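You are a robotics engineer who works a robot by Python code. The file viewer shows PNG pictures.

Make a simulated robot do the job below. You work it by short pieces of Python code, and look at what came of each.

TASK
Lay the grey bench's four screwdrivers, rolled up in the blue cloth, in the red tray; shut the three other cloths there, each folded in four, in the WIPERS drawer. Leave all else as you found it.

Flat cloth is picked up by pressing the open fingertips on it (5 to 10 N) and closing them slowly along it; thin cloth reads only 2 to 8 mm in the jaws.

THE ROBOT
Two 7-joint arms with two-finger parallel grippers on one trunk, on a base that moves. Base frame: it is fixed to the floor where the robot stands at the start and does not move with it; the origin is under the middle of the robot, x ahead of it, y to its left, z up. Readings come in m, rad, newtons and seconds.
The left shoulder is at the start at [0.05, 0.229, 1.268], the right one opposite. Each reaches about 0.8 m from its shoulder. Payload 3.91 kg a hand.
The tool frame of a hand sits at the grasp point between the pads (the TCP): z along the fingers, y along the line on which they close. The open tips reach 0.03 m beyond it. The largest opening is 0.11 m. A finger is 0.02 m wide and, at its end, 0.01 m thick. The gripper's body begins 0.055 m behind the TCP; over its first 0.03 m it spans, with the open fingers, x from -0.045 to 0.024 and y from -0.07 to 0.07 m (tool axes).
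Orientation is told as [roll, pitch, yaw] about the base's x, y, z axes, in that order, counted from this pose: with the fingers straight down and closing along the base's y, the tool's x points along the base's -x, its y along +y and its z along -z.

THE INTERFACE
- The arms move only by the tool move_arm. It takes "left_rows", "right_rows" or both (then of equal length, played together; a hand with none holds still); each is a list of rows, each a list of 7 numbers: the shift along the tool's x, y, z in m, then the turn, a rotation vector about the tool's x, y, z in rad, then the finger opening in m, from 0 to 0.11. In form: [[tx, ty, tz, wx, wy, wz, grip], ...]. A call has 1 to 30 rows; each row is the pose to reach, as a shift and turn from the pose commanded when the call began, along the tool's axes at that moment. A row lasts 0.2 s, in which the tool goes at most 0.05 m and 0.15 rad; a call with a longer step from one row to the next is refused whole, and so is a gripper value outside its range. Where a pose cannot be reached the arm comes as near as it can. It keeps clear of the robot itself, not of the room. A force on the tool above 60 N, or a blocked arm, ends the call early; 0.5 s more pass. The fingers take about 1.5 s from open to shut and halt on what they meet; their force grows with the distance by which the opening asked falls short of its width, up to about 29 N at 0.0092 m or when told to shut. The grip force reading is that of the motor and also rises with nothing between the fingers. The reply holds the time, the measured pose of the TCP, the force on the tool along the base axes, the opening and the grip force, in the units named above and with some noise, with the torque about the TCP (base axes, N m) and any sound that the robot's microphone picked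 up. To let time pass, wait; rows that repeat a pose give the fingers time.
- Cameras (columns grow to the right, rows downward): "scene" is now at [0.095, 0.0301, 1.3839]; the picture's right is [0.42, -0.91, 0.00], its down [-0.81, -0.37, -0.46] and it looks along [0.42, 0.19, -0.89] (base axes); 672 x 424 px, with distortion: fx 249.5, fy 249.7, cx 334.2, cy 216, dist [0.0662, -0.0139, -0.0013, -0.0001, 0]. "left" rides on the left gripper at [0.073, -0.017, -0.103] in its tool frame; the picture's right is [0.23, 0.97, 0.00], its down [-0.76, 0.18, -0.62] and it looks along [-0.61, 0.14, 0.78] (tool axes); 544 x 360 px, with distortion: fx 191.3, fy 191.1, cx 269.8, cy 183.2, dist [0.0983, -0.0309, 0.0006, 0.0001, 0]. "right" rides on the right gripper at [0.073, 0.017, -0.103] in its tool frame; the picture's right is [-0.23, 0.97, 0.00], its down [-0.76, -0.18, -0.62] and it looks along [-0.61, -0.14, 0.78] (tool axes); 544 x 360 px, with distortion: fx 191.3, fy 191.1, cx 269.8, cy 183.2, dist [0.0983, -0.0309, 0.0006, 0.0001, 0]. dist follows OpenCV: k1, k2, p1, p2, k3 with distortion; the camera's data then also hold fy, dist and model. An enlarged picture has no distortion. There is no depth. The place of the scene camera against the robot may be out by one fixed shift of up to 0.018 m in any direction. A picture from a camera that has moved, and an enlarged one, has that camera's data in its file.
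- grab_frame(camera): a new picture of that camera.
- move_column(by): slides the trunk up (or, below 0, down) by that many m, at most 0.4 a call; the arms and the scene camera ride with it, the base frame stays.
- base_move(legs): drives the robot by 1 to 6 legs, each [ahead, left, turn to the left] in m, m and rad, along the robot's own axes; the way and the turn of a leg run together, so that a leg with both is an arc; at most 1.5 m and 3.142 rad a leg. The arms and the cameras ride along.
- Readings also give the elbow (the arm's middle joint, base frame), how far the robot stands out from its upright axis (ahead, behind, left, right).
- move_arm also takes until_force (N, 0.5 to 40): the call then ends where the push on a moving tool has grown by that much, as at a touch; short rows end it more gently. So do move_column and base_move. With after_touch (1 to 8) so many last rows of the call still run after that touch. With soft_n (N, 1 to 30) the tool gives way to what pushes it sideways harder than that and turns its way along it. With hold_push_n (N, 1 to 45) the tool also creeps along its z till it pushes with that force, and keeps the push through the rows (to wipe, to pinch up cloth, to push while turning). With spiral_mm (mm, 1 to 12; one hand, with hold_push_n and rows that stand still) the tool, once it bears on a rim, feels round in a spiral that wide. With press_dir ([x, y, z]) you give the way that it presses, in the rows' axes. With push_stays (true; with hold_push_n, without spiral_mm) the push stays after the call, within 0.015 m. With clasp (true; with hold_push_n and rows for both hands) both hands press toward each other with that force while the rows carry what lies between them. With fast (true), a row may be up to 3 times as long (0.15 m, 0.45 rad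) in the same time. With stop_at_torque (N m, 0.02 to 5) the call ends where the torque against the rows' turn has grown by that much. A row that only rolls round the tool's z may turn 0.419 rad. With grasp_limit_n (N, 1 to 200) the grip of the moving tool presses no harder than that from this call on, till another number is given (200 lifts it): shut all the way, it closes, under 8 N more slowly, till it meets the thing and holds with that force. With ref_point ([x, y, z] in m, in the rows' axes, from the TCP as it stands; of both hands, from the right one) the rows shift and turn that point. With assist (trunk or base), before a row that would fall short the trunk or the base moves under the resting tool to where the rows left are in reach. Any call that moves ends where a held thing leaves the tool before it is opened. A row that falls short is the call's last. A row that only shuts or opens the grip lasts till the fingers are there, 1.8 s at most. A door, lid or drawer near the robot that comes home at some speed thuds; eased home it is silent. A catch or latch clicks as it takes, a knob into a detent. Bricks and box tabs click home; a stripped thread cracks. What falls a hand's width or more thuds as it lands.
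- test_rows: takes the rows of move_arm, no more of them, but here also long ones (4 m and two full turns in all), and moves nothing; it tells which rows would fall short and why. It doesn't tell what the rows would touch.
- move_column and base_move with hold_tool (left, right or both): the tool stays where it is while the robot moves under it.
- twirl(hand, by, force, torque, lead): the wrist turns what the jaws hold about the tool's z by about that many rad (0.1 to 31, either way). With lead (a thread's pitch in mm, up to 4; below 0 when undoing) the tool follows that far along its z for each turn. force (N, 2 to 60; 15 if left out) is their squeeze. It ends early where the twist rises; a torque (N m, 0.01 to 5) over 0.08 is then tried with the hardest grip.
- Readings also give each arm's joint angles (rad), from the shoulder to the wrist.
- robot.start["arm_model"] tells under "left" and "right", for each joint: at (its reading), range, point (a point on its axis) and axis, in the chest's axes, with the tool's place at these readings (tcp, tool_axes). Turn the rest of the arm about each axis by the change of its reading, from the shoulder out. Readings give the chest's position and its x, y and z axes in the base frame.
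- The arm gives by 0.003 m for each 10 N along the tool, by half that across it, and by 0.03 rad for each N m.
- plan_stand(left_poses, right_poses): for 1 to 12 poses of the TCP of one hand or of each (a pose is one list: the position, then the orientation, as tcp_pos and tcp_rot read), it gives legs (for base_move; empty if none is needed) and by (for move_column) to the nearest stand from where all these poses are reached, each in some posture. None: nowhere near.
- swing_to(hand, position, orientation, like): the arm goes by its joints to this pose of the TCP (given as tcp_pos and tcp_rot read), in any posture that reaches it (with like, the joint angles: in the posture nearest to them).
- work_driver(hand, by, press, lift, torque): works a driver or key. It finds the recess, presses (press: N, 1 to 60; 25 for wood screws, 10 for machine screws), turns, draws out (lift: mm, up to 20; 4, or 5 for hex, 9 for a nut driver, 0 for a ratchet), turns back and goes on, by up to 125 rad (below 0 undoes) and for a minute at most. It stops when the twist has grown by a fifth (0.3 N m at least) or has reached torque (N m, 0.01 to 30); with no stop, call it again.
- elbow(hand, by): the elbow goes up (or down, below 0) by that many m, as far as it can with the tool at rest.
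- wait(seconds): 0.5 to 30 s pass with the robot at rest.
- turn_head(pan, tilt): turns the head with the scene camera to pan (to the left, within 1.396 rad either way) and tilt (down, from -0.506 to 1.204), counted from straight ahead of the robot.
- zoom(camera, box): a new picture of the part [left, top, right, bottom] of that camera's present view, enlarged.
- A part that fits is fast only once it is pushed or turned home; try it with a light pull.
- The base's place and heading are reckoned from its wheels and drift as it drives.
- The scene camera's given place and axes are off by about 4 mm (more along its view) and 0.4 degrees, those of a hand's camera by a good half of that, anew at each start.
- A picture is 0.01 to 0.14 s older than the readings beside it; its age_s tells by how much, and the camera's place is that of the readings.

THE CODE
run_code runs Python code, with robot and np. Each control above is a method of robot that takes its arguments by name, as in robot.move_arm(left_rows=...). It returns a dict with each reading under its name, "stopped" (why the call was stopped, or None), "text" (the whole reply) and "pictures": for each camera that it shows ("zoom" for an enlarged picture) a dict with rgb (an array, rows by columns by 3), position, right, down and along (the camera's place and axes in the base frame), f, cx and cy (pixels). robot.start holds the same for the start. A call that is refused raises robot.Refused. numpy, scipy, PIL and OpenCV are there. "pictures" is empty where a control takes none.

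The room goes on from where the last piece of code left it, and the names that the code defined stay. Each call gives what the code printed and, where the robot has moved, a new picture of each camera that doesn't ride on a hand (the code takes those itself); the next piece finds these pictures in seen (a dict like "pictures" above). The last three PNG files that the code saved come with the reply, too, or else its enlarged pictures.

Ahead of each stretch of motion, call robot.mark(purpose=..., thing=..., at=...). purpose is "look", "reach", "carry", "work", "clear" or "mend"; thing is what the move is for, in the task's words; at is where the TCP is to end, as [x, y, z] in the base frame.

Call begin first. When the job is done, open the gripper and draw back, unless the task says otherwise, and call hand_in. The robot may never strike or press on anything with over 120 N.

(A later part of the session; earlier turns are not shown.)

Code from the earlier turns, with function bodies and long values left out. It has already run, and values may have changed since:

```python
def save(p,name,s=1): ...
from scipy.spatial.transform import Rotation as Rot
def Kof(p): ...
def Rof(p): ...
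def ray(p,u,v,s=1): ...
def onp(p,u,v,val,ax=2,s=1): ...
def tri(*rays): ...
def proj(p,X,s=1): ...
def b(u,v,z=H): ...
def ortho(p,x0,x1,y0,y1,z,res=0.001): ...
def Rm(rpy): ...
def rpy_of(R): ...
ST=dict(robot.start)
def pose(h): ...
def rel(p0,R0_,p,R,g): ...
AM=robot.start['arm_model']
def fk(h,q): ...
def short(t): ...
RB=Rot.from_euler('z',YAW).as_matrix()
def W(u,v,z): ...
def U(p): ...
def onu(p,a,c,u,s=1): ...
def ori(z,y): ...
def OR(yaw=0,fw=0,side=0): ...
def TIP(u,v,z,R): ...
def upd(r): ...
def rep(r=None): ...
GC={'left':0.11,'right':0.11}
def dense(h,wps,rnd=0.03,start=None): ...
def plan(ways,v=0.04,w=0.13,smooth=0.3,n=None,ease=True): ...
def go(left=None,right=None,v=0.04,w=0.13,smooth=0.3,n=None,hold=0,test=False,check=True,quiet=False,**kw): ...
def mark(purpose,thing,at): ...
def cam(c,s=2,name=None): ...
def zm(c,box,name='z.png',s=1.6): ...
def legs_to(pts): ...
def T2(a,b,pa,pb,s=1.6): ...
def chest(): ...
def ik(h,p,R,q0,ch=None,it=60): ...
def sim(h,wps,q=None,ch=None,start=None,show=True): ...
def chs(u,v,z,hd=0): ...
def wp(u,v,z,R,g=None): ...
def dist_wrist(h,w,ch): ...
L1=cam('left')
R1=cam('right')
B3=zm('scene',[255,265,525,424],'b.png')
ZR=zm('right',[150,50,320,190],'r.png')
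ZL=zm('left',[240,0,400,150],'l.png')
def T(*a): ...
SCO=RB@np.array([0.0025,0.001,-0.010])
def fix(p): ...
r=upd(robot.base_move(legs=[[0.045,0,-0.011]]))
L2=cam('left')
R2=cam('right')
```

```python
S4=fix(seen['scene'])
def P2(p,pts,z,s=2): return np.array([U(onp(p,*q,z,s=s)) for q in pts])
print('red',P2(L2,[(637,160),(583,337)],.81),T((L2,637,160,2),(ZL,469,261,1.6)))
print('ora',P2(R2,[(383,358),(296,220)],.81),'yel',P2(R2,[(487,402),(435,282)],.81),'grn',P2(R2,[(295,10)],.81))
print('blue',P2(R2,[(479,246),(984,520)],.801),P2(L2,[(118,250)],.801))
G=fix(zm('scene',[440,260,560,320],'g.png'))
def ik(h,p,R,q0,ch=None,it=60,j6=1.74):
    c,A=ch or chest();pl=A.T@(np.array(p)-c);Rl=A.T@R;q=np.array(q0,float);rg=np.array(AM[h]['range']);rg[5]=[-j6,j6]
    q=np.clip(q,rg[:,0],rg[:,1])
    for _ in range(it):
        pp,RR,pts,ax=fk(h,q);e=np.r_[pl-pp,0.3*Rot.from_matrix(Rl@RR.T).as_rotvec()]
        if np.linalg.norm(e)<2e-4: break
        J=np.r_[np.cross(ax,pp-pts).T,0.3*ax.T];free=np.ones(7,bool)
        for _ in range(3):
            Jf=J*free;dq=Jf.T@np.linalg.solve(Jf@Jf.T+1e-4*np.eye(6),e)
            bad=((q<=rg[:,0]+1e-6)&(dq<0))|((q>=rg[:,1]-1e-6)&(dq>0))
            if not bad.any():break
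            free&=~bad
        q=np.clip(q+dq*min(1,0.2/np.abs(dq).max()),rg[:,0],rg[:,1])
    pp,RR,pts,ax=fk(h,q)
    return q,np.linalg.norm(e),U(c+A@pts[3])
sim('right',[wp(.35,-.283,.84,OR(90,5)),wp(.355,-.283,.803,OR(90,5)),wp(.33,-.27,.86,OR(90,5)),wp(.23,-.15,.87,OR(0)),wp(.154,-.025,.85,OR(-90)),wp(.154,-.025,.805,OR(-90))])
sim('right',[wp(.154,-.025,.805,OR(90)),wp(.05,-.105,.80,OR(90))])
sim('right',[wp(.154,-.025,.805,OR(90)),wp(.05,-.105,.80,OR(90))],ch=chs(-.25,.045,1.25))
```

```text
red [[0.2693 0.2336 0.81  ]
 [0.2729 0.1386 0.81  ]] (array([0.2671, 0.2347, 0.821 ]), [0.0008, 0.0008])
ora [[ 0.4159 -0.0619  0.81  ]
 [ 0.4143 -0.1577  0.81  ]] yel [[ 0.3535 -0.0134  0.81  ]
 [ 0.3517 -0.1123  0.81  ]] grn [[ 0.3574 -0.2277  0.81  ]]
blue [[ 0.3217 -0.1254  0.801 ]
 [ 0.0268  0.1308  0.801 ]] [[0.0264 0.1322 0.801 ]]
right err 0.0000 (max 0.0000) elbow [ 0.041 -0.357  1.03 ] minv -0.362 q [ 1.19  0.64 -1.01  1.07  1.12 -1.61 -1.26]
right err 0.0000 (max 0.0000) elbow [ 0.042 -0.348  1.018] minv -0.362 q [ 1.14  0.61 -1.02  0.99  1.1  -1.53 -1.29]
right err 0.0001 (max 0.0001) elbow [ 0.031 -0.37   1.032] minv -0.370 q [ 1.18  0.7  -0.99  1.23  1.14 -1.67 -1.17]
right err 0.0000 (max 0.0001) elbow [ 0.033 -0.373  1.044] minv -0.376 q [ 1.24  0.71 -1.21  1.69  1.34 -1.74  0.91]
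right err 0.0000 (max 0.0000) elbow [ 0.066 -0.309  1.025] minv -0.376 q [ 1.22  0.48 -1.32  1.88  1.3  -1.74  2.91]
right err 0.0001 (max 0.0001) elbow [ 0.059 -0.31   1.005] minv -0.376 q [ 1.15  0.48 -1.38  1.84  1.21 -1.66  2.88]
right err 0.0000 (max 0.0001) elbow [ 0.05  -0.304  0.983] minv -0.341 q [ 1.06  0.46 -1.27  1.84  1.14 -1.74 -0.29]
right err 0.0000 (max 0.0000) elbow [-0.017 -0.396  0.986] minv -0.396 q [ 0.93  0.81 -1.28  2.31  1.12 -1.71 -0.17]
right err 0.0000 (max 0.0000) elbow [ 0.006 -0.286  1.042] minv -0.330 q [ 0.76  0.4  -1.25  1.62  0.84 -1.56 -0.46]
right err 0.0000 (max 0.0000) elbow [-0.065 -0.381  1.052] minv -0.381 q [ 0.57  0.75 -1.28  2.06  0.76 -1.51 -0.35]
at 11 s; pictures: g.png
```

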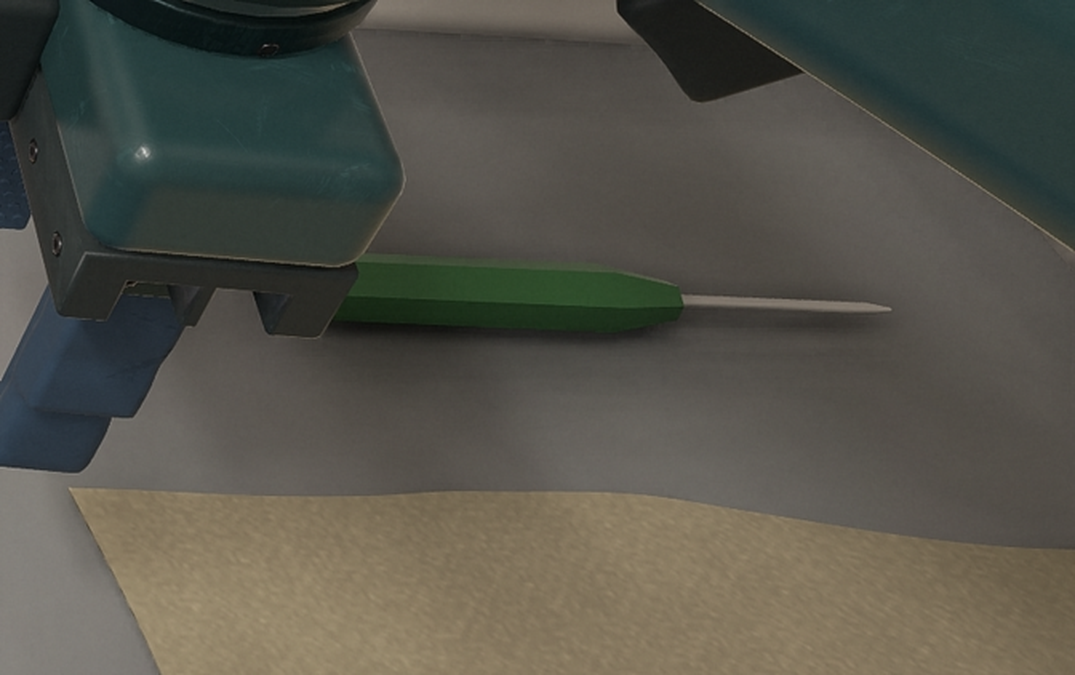

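```python
print(P2(G,[(683,300),(891,309),(360,290)],.81,1.6))
wl=[wp(.255,.188,.86,OR(-89),.05),wp(.268,.189,.85,OR(-88),.05),wp(.271,.189,.828,OR(-87.5),.045)]
wr=[wp(.30,-.19,.875,OR(5,5),.05),wp(.345,-.27,.86,OR(-75,3),.05),wp(.358,-.281,.828,OR(-88,3),.045)]
sim('right',wr)
mark('reach','red and green screwdrivers',wr[-1][0])
r=go(left=wl,right=wr,w=0.138)
L2=cam('left');R2=cam('right')
```

```text
[[ 0.3588 -0.3289  0.81  ]
 [ 0.3609 -0.3804  0.81  ]
 [ 0.3542 -0.2475  0.81  ]]
right err 0.0000 (max 0.0002) elbow [ 0.04  -0.358  1.03 ] minv -0.358 q [ 1.19  0.65 -1.04  1.45  1.17 -1.74  0.57]
right err 0.0000 (max 0.0000) elbow [ 0.047 -0.346  1.028] minv -0.358 q [ 1.18  0.6  -0.9   1.08  1.06 -1.73  1.62]
right err 0.0001 (max 0.0001) elbow [ 0.052 -0.334  1.02 ] minv -0.358 q [ 1.16  0.55 -0.9   0.94  1.01 -1.65  1.77]
stopped: None ["left joints allow a turn about the tool's z of: [2.269, -3.84]", "right joints allow a turn about the tool's z of: [1.396, -4.712]", 'stops so far: 1']
left tip [0.2712 0.1891 0.8282] z [-0.  0. -1.] y [ 1.    0.04 -0.  ] w 0.0448 gf 0.2 F [-0.1  0.3 -0.2] 
    elbow [0.063 0.402 1.017] q [1.182, 0.487, -1.194, 1.431, 1.203, -1.702, -0.675]
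right tip [ 0.3584 -0.2808  0.8283] z [ 0.05 -0.   -1.  ] y [1.   0.03 0.05] w 0.0441 gf 0.0 F [-0.1 -0.1  0.2] 
    elbow [ 0.053 -0.314  0.998] q [1.075, 0.469, -0.639, 0.935, 0.784, -1.738, 1.696]
t 17.1 chest [-0.2522  0.045   1.1178] base [0.1661, 0.191, 0.076]
at 17 s; pictures: scene, left.png, right.png
```

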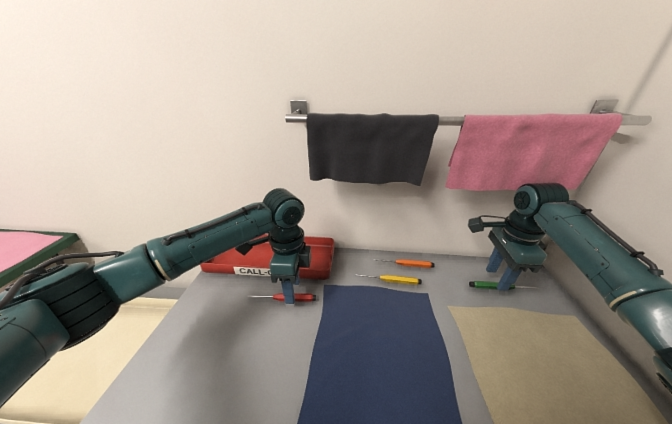

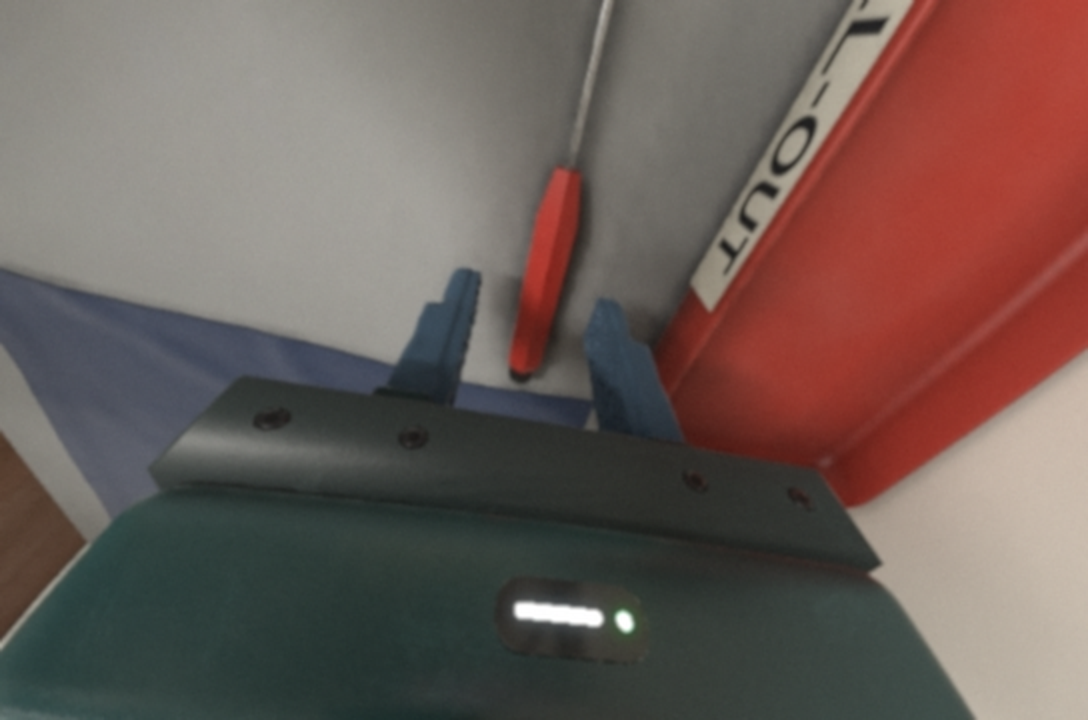

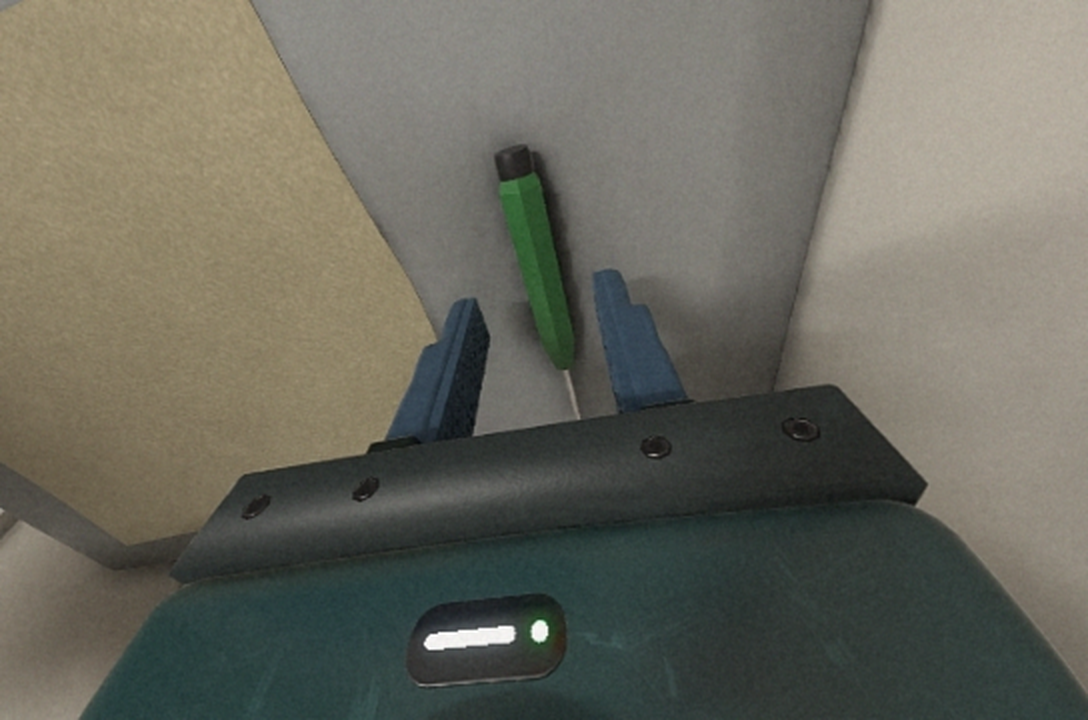

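```python
print(P2(L2,[(568,170),(519,375)],.81),P2(R2,[(511,152),(566,369)],.81))
wl=[wp(.271,.189,.800,OR(-87.5),.04)];wr=[wp(.3575,-.281,.800,OR(-88,2),.04)]
r=go(left=wl,right=wr,v=0.008,until_force=4)
```

```text
[[0.2692 0.2341 0.81  ]
 [0.2742 0.1379 0.81  ]] [[ 0.3598 -0.2304  0.81  ]
 [ 0.364  -0.3293  0.81  ]]
stopped: stopped in row 4 (left hand): the force on the tool changed by as much as was asked; the commanded pose now lies on the row's line, as far along as the tool got ["left joints allow a turn about the tool's z of: [2.269, -4.014]", "right joints allow a turn about the tool's z of: [1.396, -4.712]", 'stops so far: 1', "stopped in row 4 (left hand): the force on the tool changed by as much as was asked; the commanded pose now lies on the row's line, as far along as the tool got"]
left tip [0.2708 0.1893 0.8021] z [ 0.01 -0.   -1.  ] y [1.   0.05 0.01] w 0.0418 gf 0.0 F [-0.1  0.3  0.2] 
    elbow [0.057 0.403 1.005] q [1.136, 0.489, -1.206, 1.422, 1.169, -1.644, -0.675]
right tip [ 0.3569 -0.2807  0.8014] z [ 0.04 -0.   -1.  ] y [1.   0.04 0.04] w 0.041 gf 0.0 F [-0.3  0.1  0.1] 
    elbow [ 0.051 -0.31   0.989] q [1.045, 0.454, -0.642, 0.894, 0.771, -1.688, 1.681]
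t 19.1 chest [-0.2523  0.045   1.1178] base [0.1661, 0.191, 0.076]
at 19 s; pictures: scene
```

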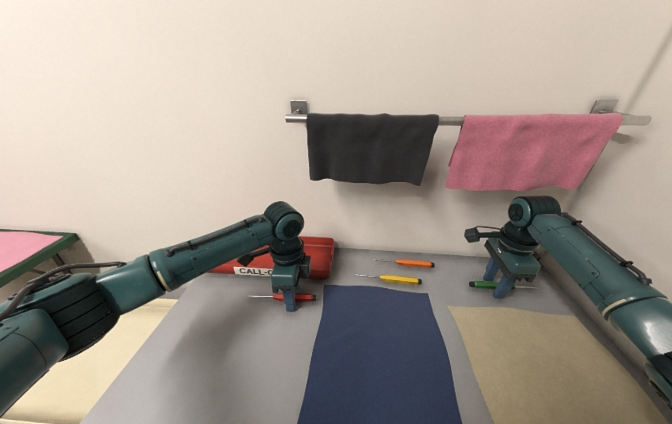

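```python
def grip(left=None,right=None,n=1,quiet=False,**kw):
    rows={}
    for h,g in(('left',left),('right',right)):
        if g is not None: rows[h+'_rows']=[[0,0,0,0,0,0,float(g)]]*n;GC[h]=g
    r=upd(robot.move_arm(**rows,**kw))
    if not quiet: rep(r)
    return r
r=grip(0,0,grasp_limit_n=12)
assert 0.014<ST['left_grip_width']<0.026 and 0.014<ST['right_grip_width']<0.026
wl=[wp(.268,.185,.835,OR(-88)),wp(.20,.06,.85,OR(-90)),wp(.157,-.022,.835,OR(-90)),wp(.155,-.025,.806,OR(-90))]
wr=[wp(.35,-.278,.835,OR(-80,2)),wp(.29,-.25,.85,OR(0)),wp(.23,-.225,.85,OR(70)),wp(.21,-.215,.85,OR(90))]
sim('right',wr)
mark('carry','red screwdriver onto the blue cloth',wl[-1][0])
r=go(left=wl,right=wr,w=0.138)
L2=cam('left');R2=cam('right')
```

```text
stopped: None ['left_mean force: [0.0, 0.1, -0.11]', 'right_mean force: [-0.17, 0.06, 0.14]', "left joints allow a turn about the tool's z of: [2.269, -4.014]", "right joints allow a turn about the tool's z of: [1.396, -4.712]", 'stops so far: 1']
left tip [0.2709 0.1886 0.8019] z [ 0.01 -0.   -1.  ] y [1.   0.05 0.01] w 0.0169 gf 10.7 F [-0.1  0.1 -0.3] 
    elbow [0.057 0.403 1.005] q [1.136, 0.487, -1.206, 1.422, 1.168, -1.646, -0.674]
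right tip [ 0.3573 -0.2812  0.8016] z [ 0.04 -0.   -1.  ] y [1.   0.04 0.04] w 0.0169 gf 11.6 F [-0.3  0.1  0.1] 
    elbow [ 0.051 -0.31   0.989] q [1.045, 0.454, -0.641, 0.894, 0.771, -1.688, 1.679]
t 21.0 chest [-0.2522  0.045   1.1178] base [0.1661, 0.191, 0.076]
right err 0.0000 (max 0.0000) elbow [ 0.05  -0.327  1.006] minv -0.327 q [ 1.1   0.52 -0.75  0.99  0.9  -1.74  1.61]
right err 0.0000 (max 0.0001) elbow [ 0.022 -0.379  1.027] minv -0.379 q [ 1.14  0.73 -1.02  1.36  1.21 -1.74  0.51]
right err 0.0000 (max 0.0000) elbow [-0.005 -0.408  1.033] minv -0.408 q [ 1.12  0.86 -1.1   1.68  1.3  -1.71 -0.49]
right err 0.0000 (max 0.0000) elbow [-0.012 -0.415  1.035] minv -0.415 q [ 1.12  0.9  -1.12  1.77  1.31 -1.71 -0.77]
stopped: None ["left joints allow a turn about the tool's z of: [2.793, -3.316]", "right joints allow a turn about the tool's z of: [3.84, -2.094]", 'the right forearm leant on something, up to 45 N', 'hardest press of base, trunk or arm so far: 45 N', 'stops so far: 1']
left tip [ 0.1547 -0.0251  0.8058] z [-0.01 -0.   -1.  ] y [ 1.   -0.   -0.01] w 0.0169 gf 10.4 F [-0.3  0.  -0.4] 
    elbow [0.083 0.263 0.995] q [1.152, 0.028, -1.375, 1.485, 1.138, -1.705, -0.185]
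right tip [ 0.2095 -0.2088  0.8489] z [-0.    0.01 -1.  ] y [-1.   -0.01  0.  ] w 0.0169 gf 11.7 F [-0.1  0.2 -0.1] 
    elbow [-0.014 -0.402  1.001] q [0.958, 0.829, -0.904, 1.775, 1.218, -1.815, -0.813]
t 27.4 chest [-0.2515  0.0477  1.1178] base [0.1661, 0.1911, 0.076]
at 27 s; hardest press of base, trunk or arm so far: 45 N; pictures: scene, left.png, right.png
```

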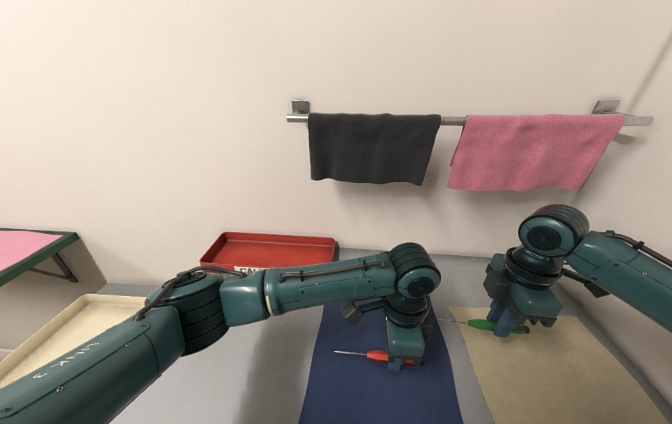

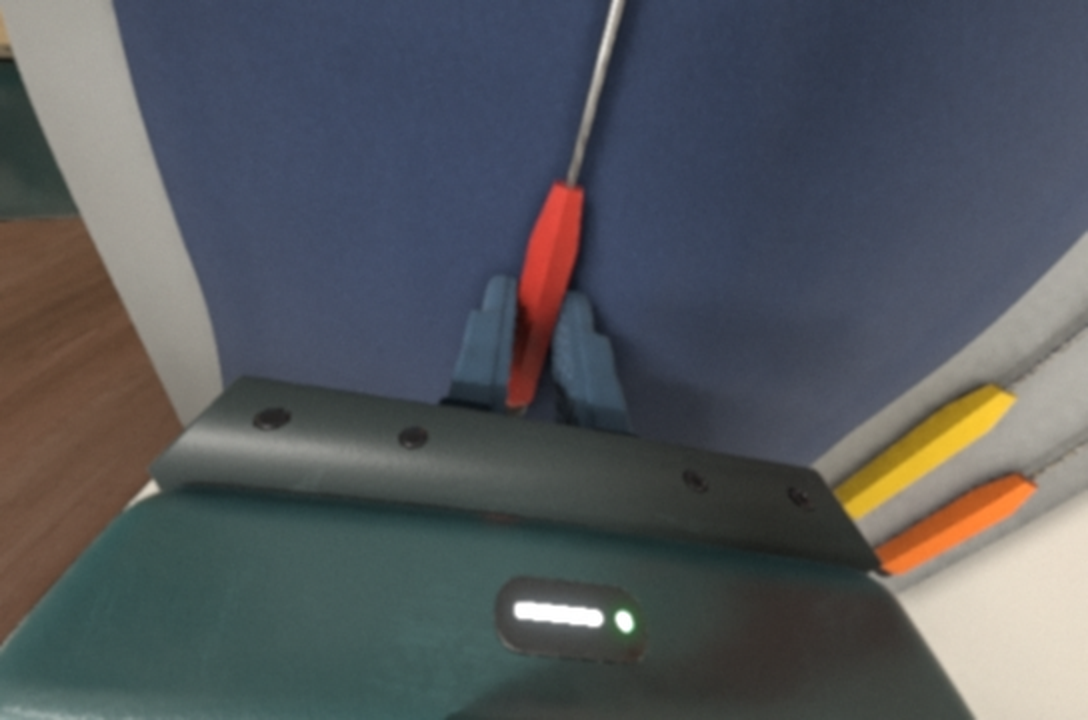

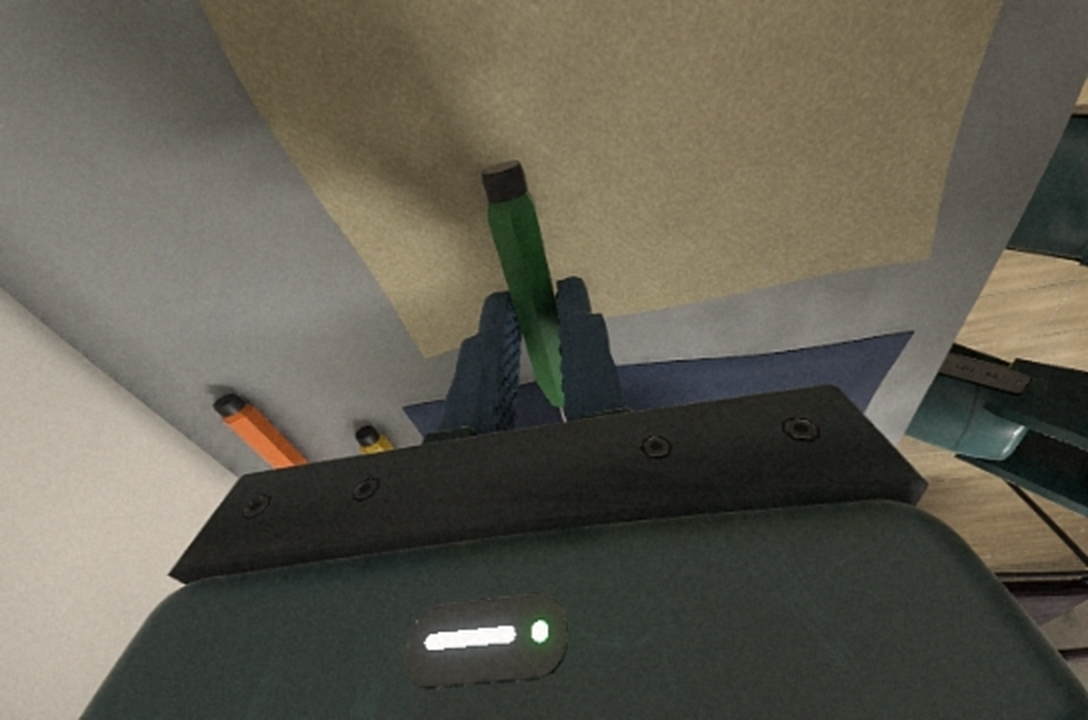

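```python
mark('mend','right elbow off the wall',ST['right_tcp_pos'])
r=upd(robot.elbow(hand='right',by=-0.05));rep(r)
_go=go
def go(left=None,right=None,vmin=-0.372,**kw):
    if right and not kw.get('test'):
        q,vm=sim('right',right,show=False)
        if vm<vmin: raise RuntimeError('right elbow would come to v=%.3f'%vm)
    return _go(left=left,right=right,**kw)
```

```text
stopped: None ['the right forearm leant on something, up to 45 N', 'hardest press of base, trunk or arm so far: 45 N', 'stops so far: 1']
left tip [ 0.1543 -0.0274  0.805 ] z [-0.01  0.   -1.  ] y [ 1.   -0.   -0.01] w 0.0169 gf 10.5 F [-0.1  0.3 -0.5] 
    elbow [0.083 0.262 0.994] q [1.152, 0.028, -1.375, 1.487, 1.138, -1.705, -0.185]
right tip [ 0.2093 -0.2155  0.8494] z [-0.  0. -1.] y [-1. -0.  0.] w 0.0169 gf 11.7 F [ 0.1 -0.  -0.2] 
    elbow [-0.019 -0.379  0.959] q [0.798, 0.714, -0.644, 1.778, 1.054, -1.977, -0.888]
t 28.3 chest [-0.2519  0.0444  1.1171] base [0.1661, 0.1908, 0.076]
at 28 s; hardest press of base, trunk or arm so far: 45 N; pictures: scene
```

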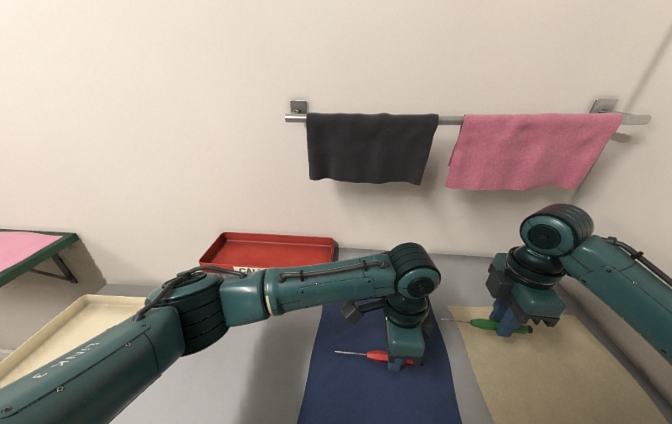

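```python
mark('clear','red screwdriver',W(.10,.22,.89))
r=grip(left=0.032,quiet=True)
r=go(left=[wp(.154,-.025,.85,OR(-90),.034),wp(.10,.22,.87,OR(-90),.05)])
A=fix(zm('scene',[310,310,450,400],'a.png'));R2=cam('right')
```

```text
stopped: None ["left joints allow a turn about the tool's z of: [2.618, -3.316]", 'hardest press of base, trunk or arm so far: 45 N', 'stops so far: 1']
left tip [0.0989 0.2199 0.87  ] z [ 0.01  0.   -1.  ] y [1.   0.   0.01] w 0.0502 gf 0.0 F [-0.2  0.2 -0.4] 
    elbow [-0.001  0.502  1.055] q [1.239, 0.888, -1.306, 2.225, 1.401, -1.698, -0.265]
right tip [ 0.2096 -0.2154  0.8497] z [ 0.  0. -1.] y [-1. -0. -0.] w 0.0169 gf 11.7 F [ 0.   0.  -0.3] 
    elbow [-0.019 -0.379  0.961] q [0.796, 0.716, -0.648, 1.777, 1.052, -1.974, -0.888]
t 31.9 chest [-0.2521  0.0446  1.1183] base [0.1661, 0.191, 0.076]
at 32 s; hardest press of base, trunk or arm so far: 45 N; pictures: scene, a.png, right.png
```

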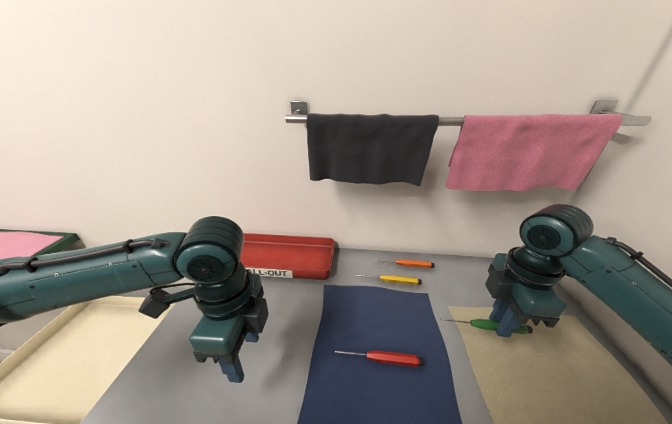

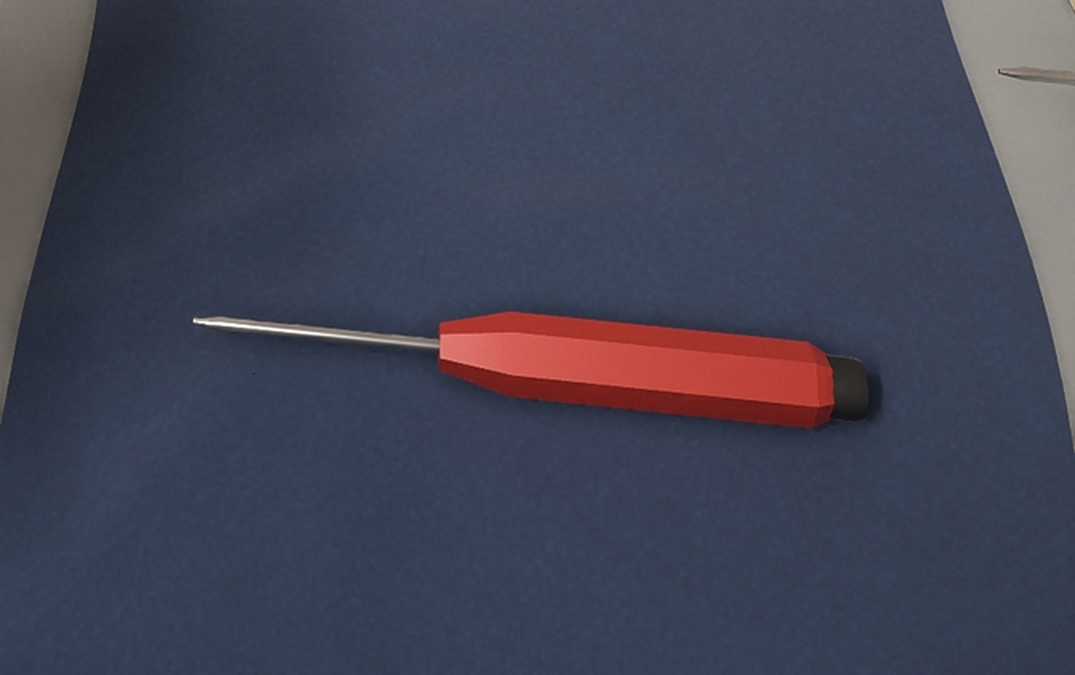

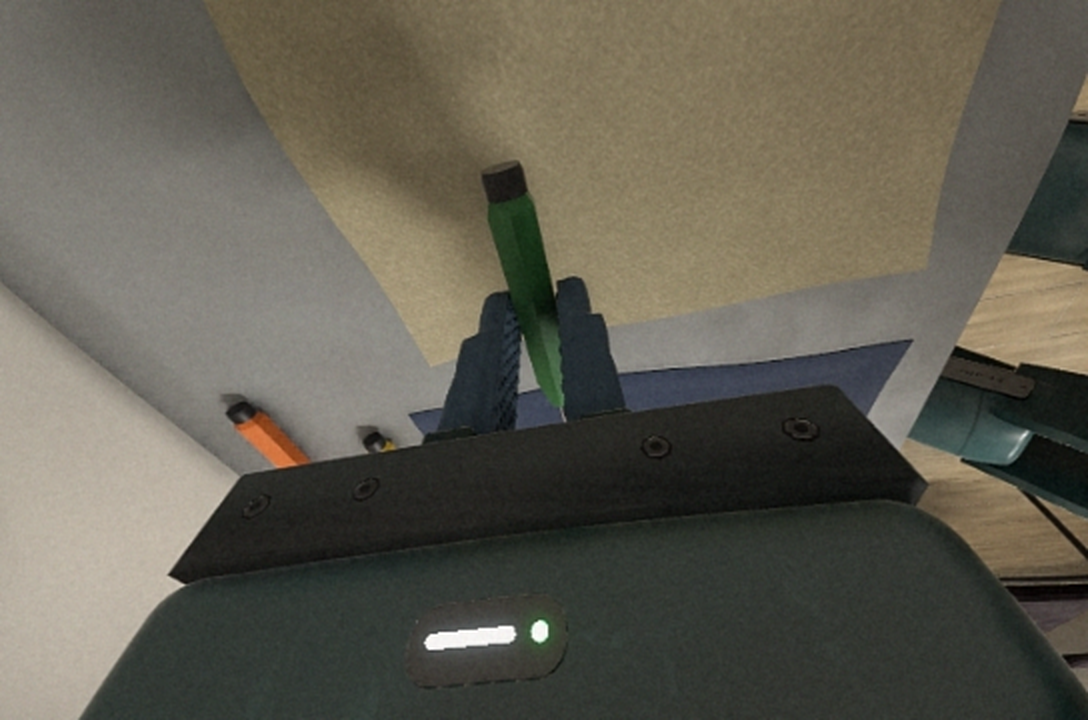

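```python
red=P2(A,[(193,320),(440,344),(866,389)],.812,1.6);print(red)
ur=np.interp(-0.025,red[::-1,1],red[::-1,0]);print(ur)
wr=[wp(.21,-.13,.848,OR(90)),wp(.13,-.035,.84,OR(90)),wp(ur-.035,-.025,.826,OR(90)),wp(ur-.035,-.025,.805,OR(90))]
sim('right',[wp(.21,-.175,.848,OR(90))]+wr)
mark('carry','green screwdriver onto the blue cloth',wr[-1][0])
r=go(right=wr,v=[.048,.04,.02,.012],vmin=-0.415)
R2=cam('right')
```

```text
[[ 0.1541  0.0817  0.812 ]
 [ 0.1541  0.0222  0.812 ]
 [ 0.1532 -0.0774  0.812 ]]
0.15364868266808893
right err 0.0000 (max 0.0000) elbow [ 0.008 -0.393  1.023] minv -0.410 q [ 1.11  0.79 -1.12  1.78  1.28 -1.74 -0.68]
right err 0.0000 (max 0.0000) elbow [ 0.03  -0.367  1.023] minv -0.410 q [ 1.15  0.69 -1.18  1.76  1.28 -1.74 -0.58]
right err 0.0000 (max 0.0000) elbow [ 0.056 -0.323  1.015] minv -0.410 q [ 1.17  0.52 -1.32  1.98  1.27 -1.74 -0.19]
right err 0.0000 (max 0.0000) elbow [ 0.056 -0.316  1.007] minv -0.410 q [ 1.15  0.5  -1.35  1.99  1.23 -1.72 -0.15]
right err 0.0000 (max 0.0000) elbow [ 0.052 -0.317  0.998] minv -0.410 q [ 1.11  0.5  -1.38  1.97  1.19 -1.69 -0.16]
stopped: None ["right joints allow a turn about the tool's z of: [3.316, -2.793]", 'hardest press of base, trunk or arm so far: 45 N', 'stops so far: 1']
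left tip [0.0993 0.2199 0.8701] z [ 0.  0. -1.] y [1.   0.01 0.  ] w 0.0502 gf 0.1 F [-0.4 -0.1 -0.3] 
    elbow [0.    0.502 1.054] q [1.243, 0.885, -1.304, 2.224, 1.407, -1.703, -0.264]
right tip [ 0.1182 -0.0242  0.8054] z [-0. -0. -1.] y [-1. -0.  0.] w 0.0169 gf 11.8 F [ 0.   0.  -0.2] 
    elbow [ 0.049 -0.314  0.989] q [1.084, 0.494, -1.34, 1.97, 1.175, -1.721, -0.175]
t 34.0 chest [-0.2521  0.0448  1.117 ] base [0.1661, 0.191, 0.076]
at 34 s; hardest press of base, trunk or arm so far: 45 N; pictures: scene, right.png
```

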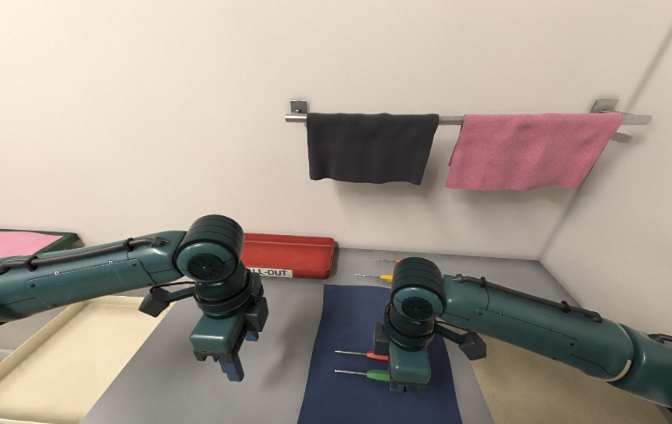

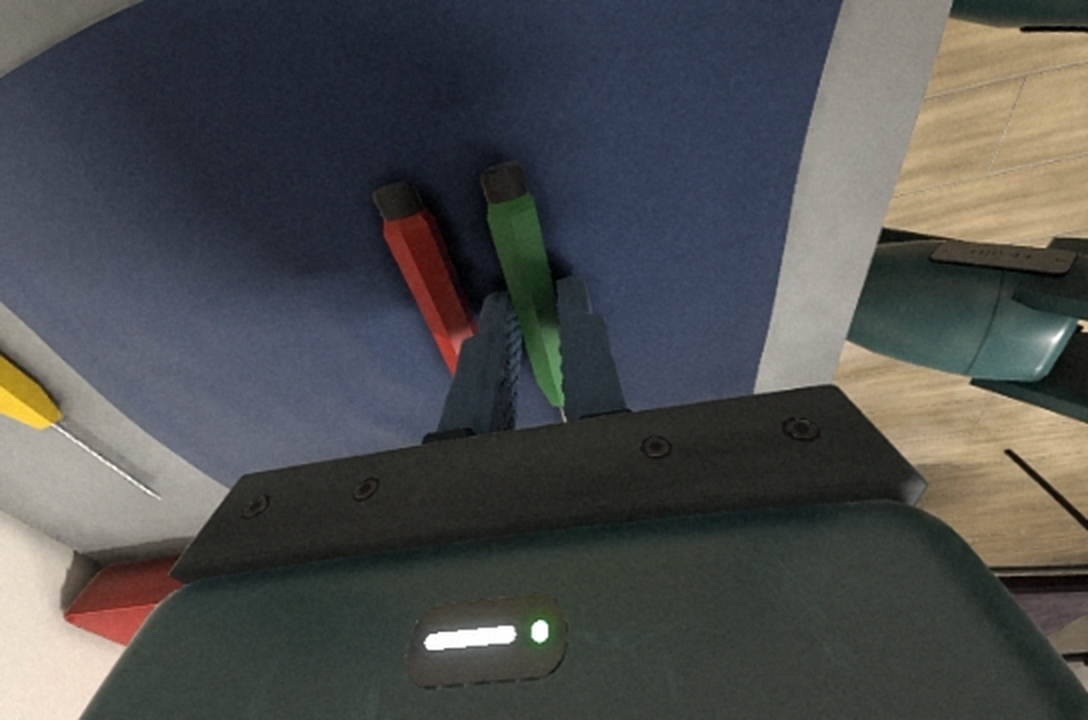

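```python
mark('clear','green screwdriver',W(.118,-.025,.87))
r=grip(right=0.026,quiet=True)
Ry=OR(89,7)
wr=[wp(.118,-.025,.842,OR(90),.027),wp(.33,-.058,.845,Ry,.036),wp(.353,-.060,.826,Ry,.036),wp(.354,-.060,.8045,Ry,.036)]
mark('reach','yellow screwdriver',wr[-1][0])
r=go(right=wr,v=[.025,.045,.02,.012])
R2=cam('right');A=fix(zm('scene',[310,310,450,400],'a.png'))
```

```text
stopped: None ["right joints allow a turn about the tool's z of: [4.363, -2.094]", 'hardest press of base, trunk or arm so far: 45 N', 'stops so far: 1']
left tip [0.0993 0.2198 0.8701] z [ 0.  0. -1.] y [1.   0.01 0.  ] w 0.0502 gf 0.0 F [-0.  -0.3 -0.2] 
    elbow [0.    0.502 1.054] q [1.243, 0.885, -1.304, 2.224, 1.407, -1.703, -0.264]
right tip [ 0.3546 -0.0601  0.8052] z [ 0.12  0.01 -0.99] y [-0.99  0.02 -0.12] w 0.0344 gf 0.0 F [-0.2 -0.1  0.1] 
    elbow [ 0.089 -0.244  1.026] q [1.25, 0.251, -1.269, 1.014, 1.119, -1.491, -0.843]
t 37.1 chest [-0.2521  0.0448  1.117 ] base [0.1661, 0.191, 0.076]
at 37 s; hardest press of base, trunk or arm so far: 45 N; pictures: scene, right.png, a.png
```

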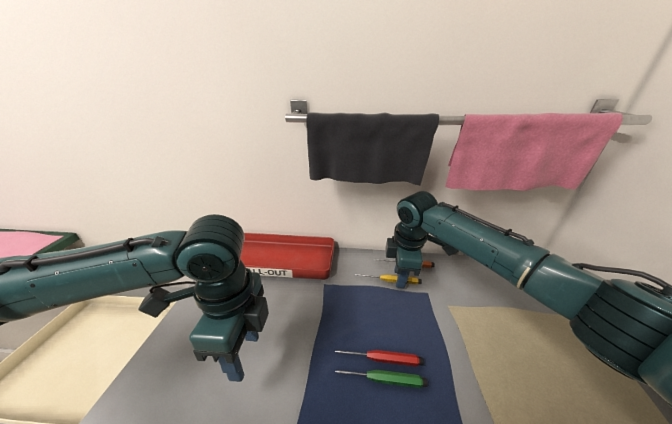

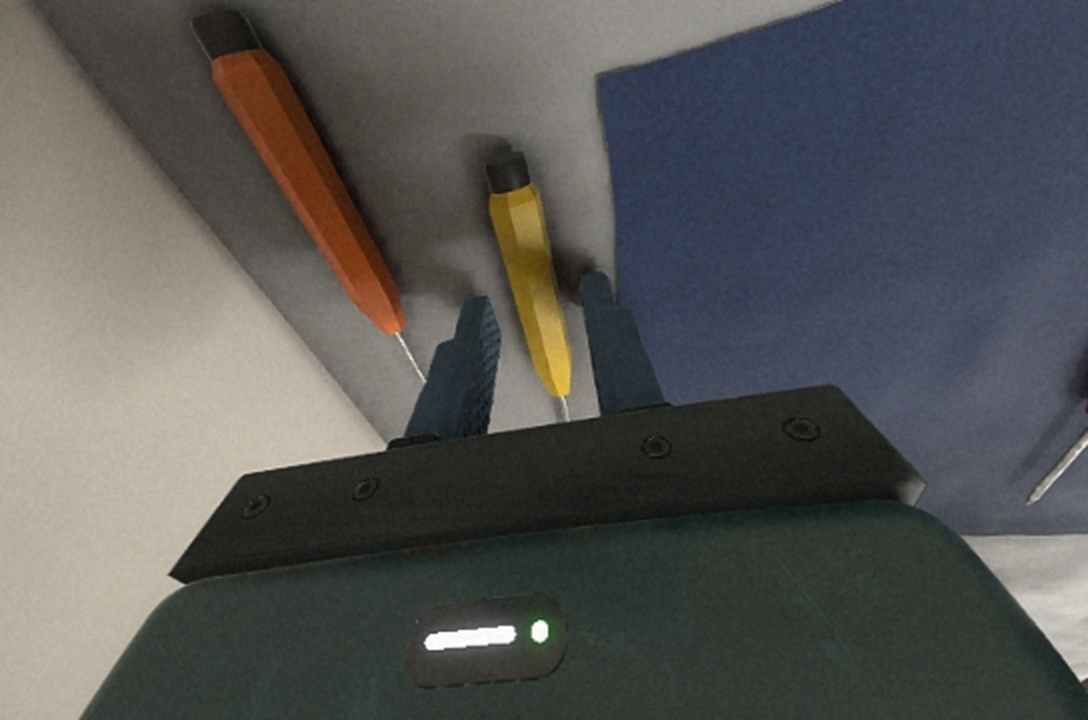

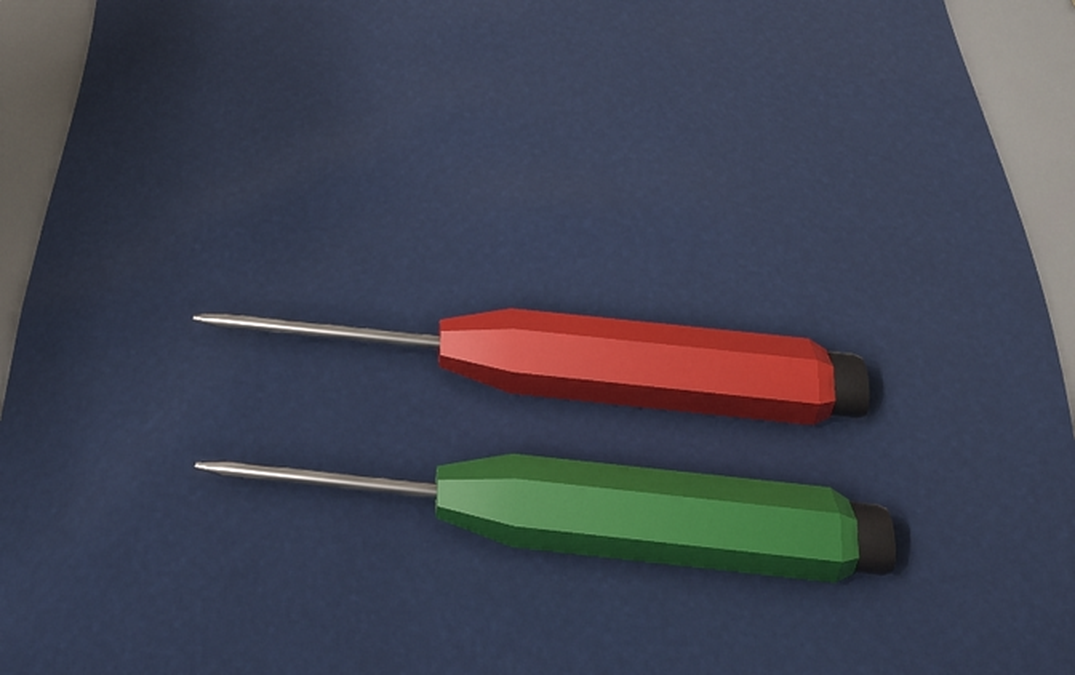

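```python
print(P2(A,[(440,341),(868,385),(437,489),(893,539)],.812,1.6), P2(R2,[(222,22),(396,332),(506,160),(561,396)],.81),P2(R2,[(35,0),(385,448)],.80))
r=grip(right=0,quiet=True);print(ST['right_grip_width'],ST['right_grip_force'])
assert 0.014<ST['right_grip_width']<0.026
wr=[wp(.345,-.060,.84,Ry),wp(.15,-.027,.855,OR(90)),wp(.1365,-.025,.84,OR(90)),wp(.1365,-.025,.8235,OR(90))]
mark('carry','yellow screwdriver onto the blue cloth',wr[-1][0])
r=go(right=wr,v=[.025,.045,.02,.01])
R2=cam('right')
```

```text
[[ 0.154   0.0223  0.812 ]
 [ 0.1534 -0.0776  0.812 ]
 [ 0.1201  0.0234  0.812 ]
 [ 0.1194 -0.0764  0.812 ]] [[ 0.4142 -0.1549  0.81  ]
 [ 0.4177 -0.0596  0.81  ]
 [ 0.3525 -0.1111  0.81  ]
 [ 0.3567 -0.0134  0.81  ]] [[ 0.4731 -0.1756  0.8   ]
 [ 0.4746  0.0248  0.8   ]]
0.0166 10.9
stopped: None ["right joints allow a turn about the tool's z of: [3.316, -2.793]", 'hardest press of base, trunk or arm so far: 45 N', 'stops so far: 1']
left tip [0.0992 0.2199 0.8701] z [ 0.  0. -1.] y [1.   0.01 0.  ] w 0.0502 gf 0.1 F [-0.1 -0.1 -0.2] 
    elbow [0.    0.502 1.055] q [1.239, 0.885, -1.307, 2.224, 1.401, -1.7, -0.264]
right tip [ 0.1364 -0.0246  0.823 ] z [ 0.    0.01 -1.  ] y [-1.    0.01 -0.  ] w 0.0166 gf 11.3 F [-0.1  0.   0. ] 
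    elbow [ 0.053 -0.311  0.995] q [1.1, 0.483, -1.288, 1.927, 1.196, -1.747, -0.216]
t 40.9 chest [-0.2521  0.0449  1.1186] base [0.1661, 0.191, 0.076]
at 41 s; hardest press of base, trunk or arm so far: 45 N; pictures: scene, right.png
```

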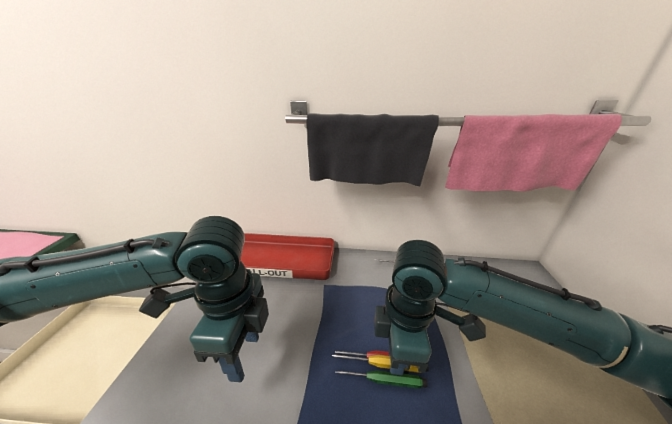

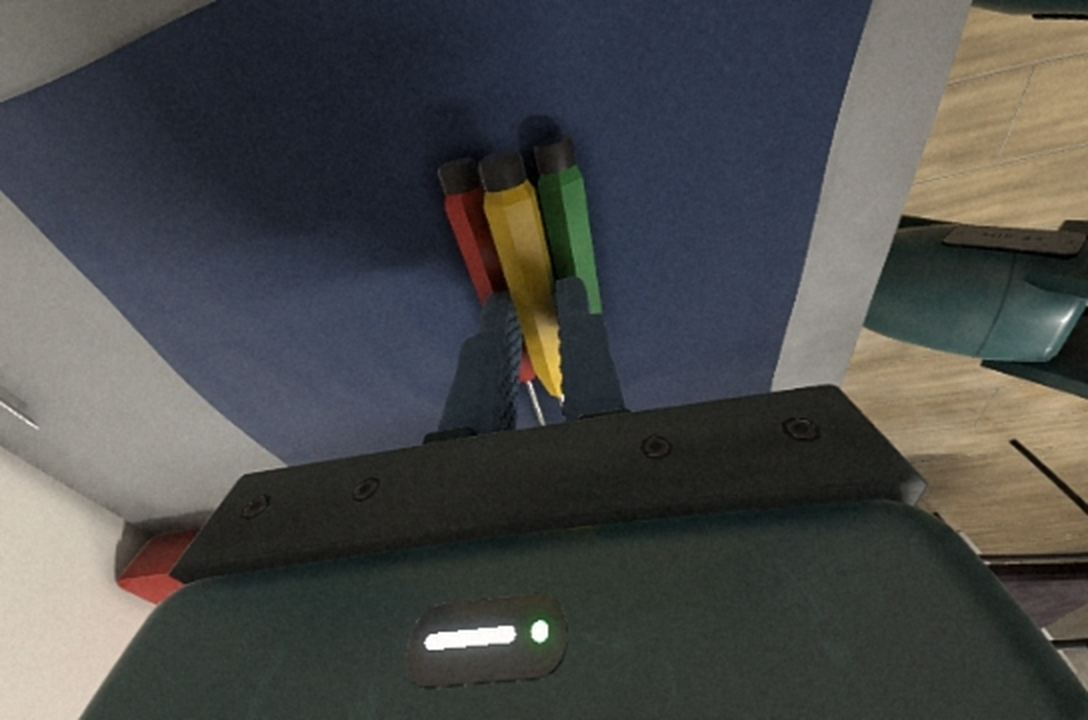

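```python
mark('clear','yellow screwdriver',W(.136,-.025,.88))
r=grip(right=0.026,quiet=True)
Ro=OR(88.5,16)
wr=[wp(.138,-.025,.85,OR(90),.027),wp(.385,-.10,.845,Ro,.032),wp(.411,-.104,.828,Ro,.032),wp(.4155,-.104,.813,Ro,.032)]
mark('reach','orange screwdriver',wr[-1][0])
r=go(right=wr,v=[.025,.045,.02,.012],quiet=True)
r=go(right=[wp(.4175,-.104,.805,Ro,.031)],v=.004,until_force=3)
R2=cam('right');A=fix(zm('scene',[310,310,450,400],'a.png'))
```

```text
stopped: None ["right joints allow a turn about the tool's z of: [4.189, -2.094]", 'hardest press of base, trunk or arm so far: 45 N', 'stops so far: 1']
left tip [0.0993 0.2199 0.8701] z [ 0.  0. -1.] y [1.   0.01 0.  ] w 0.0502 gf 0.0 F [-0.2  0.  -0.1] 
    elbow [0.    0.502 1.054] q [1.243, 0.885, -1.304, 2.224, 1.407, -1.703, -0.264]
right tip [ 0.4184 -0.1044  0.8054] z [ 0.28  0.   -0.96] y [-0.96  0.02 -0.28] w 0.0326 gf 0.1 F [-0.2 -0.3  0.3] 
    elbow [ 0.09  -0.242  1.031] q [1.265, 0.248, -1.246, 0.831, 1.042, -1.307, -0.99]
t 45.1 chest [-0.2523  0.045   1.1168] base [0.1661, 0.191, 0.076]
at 45 s; hardest press of base, trunk or arm so far: 45 N; pictures: scene, right.png, a.png
```

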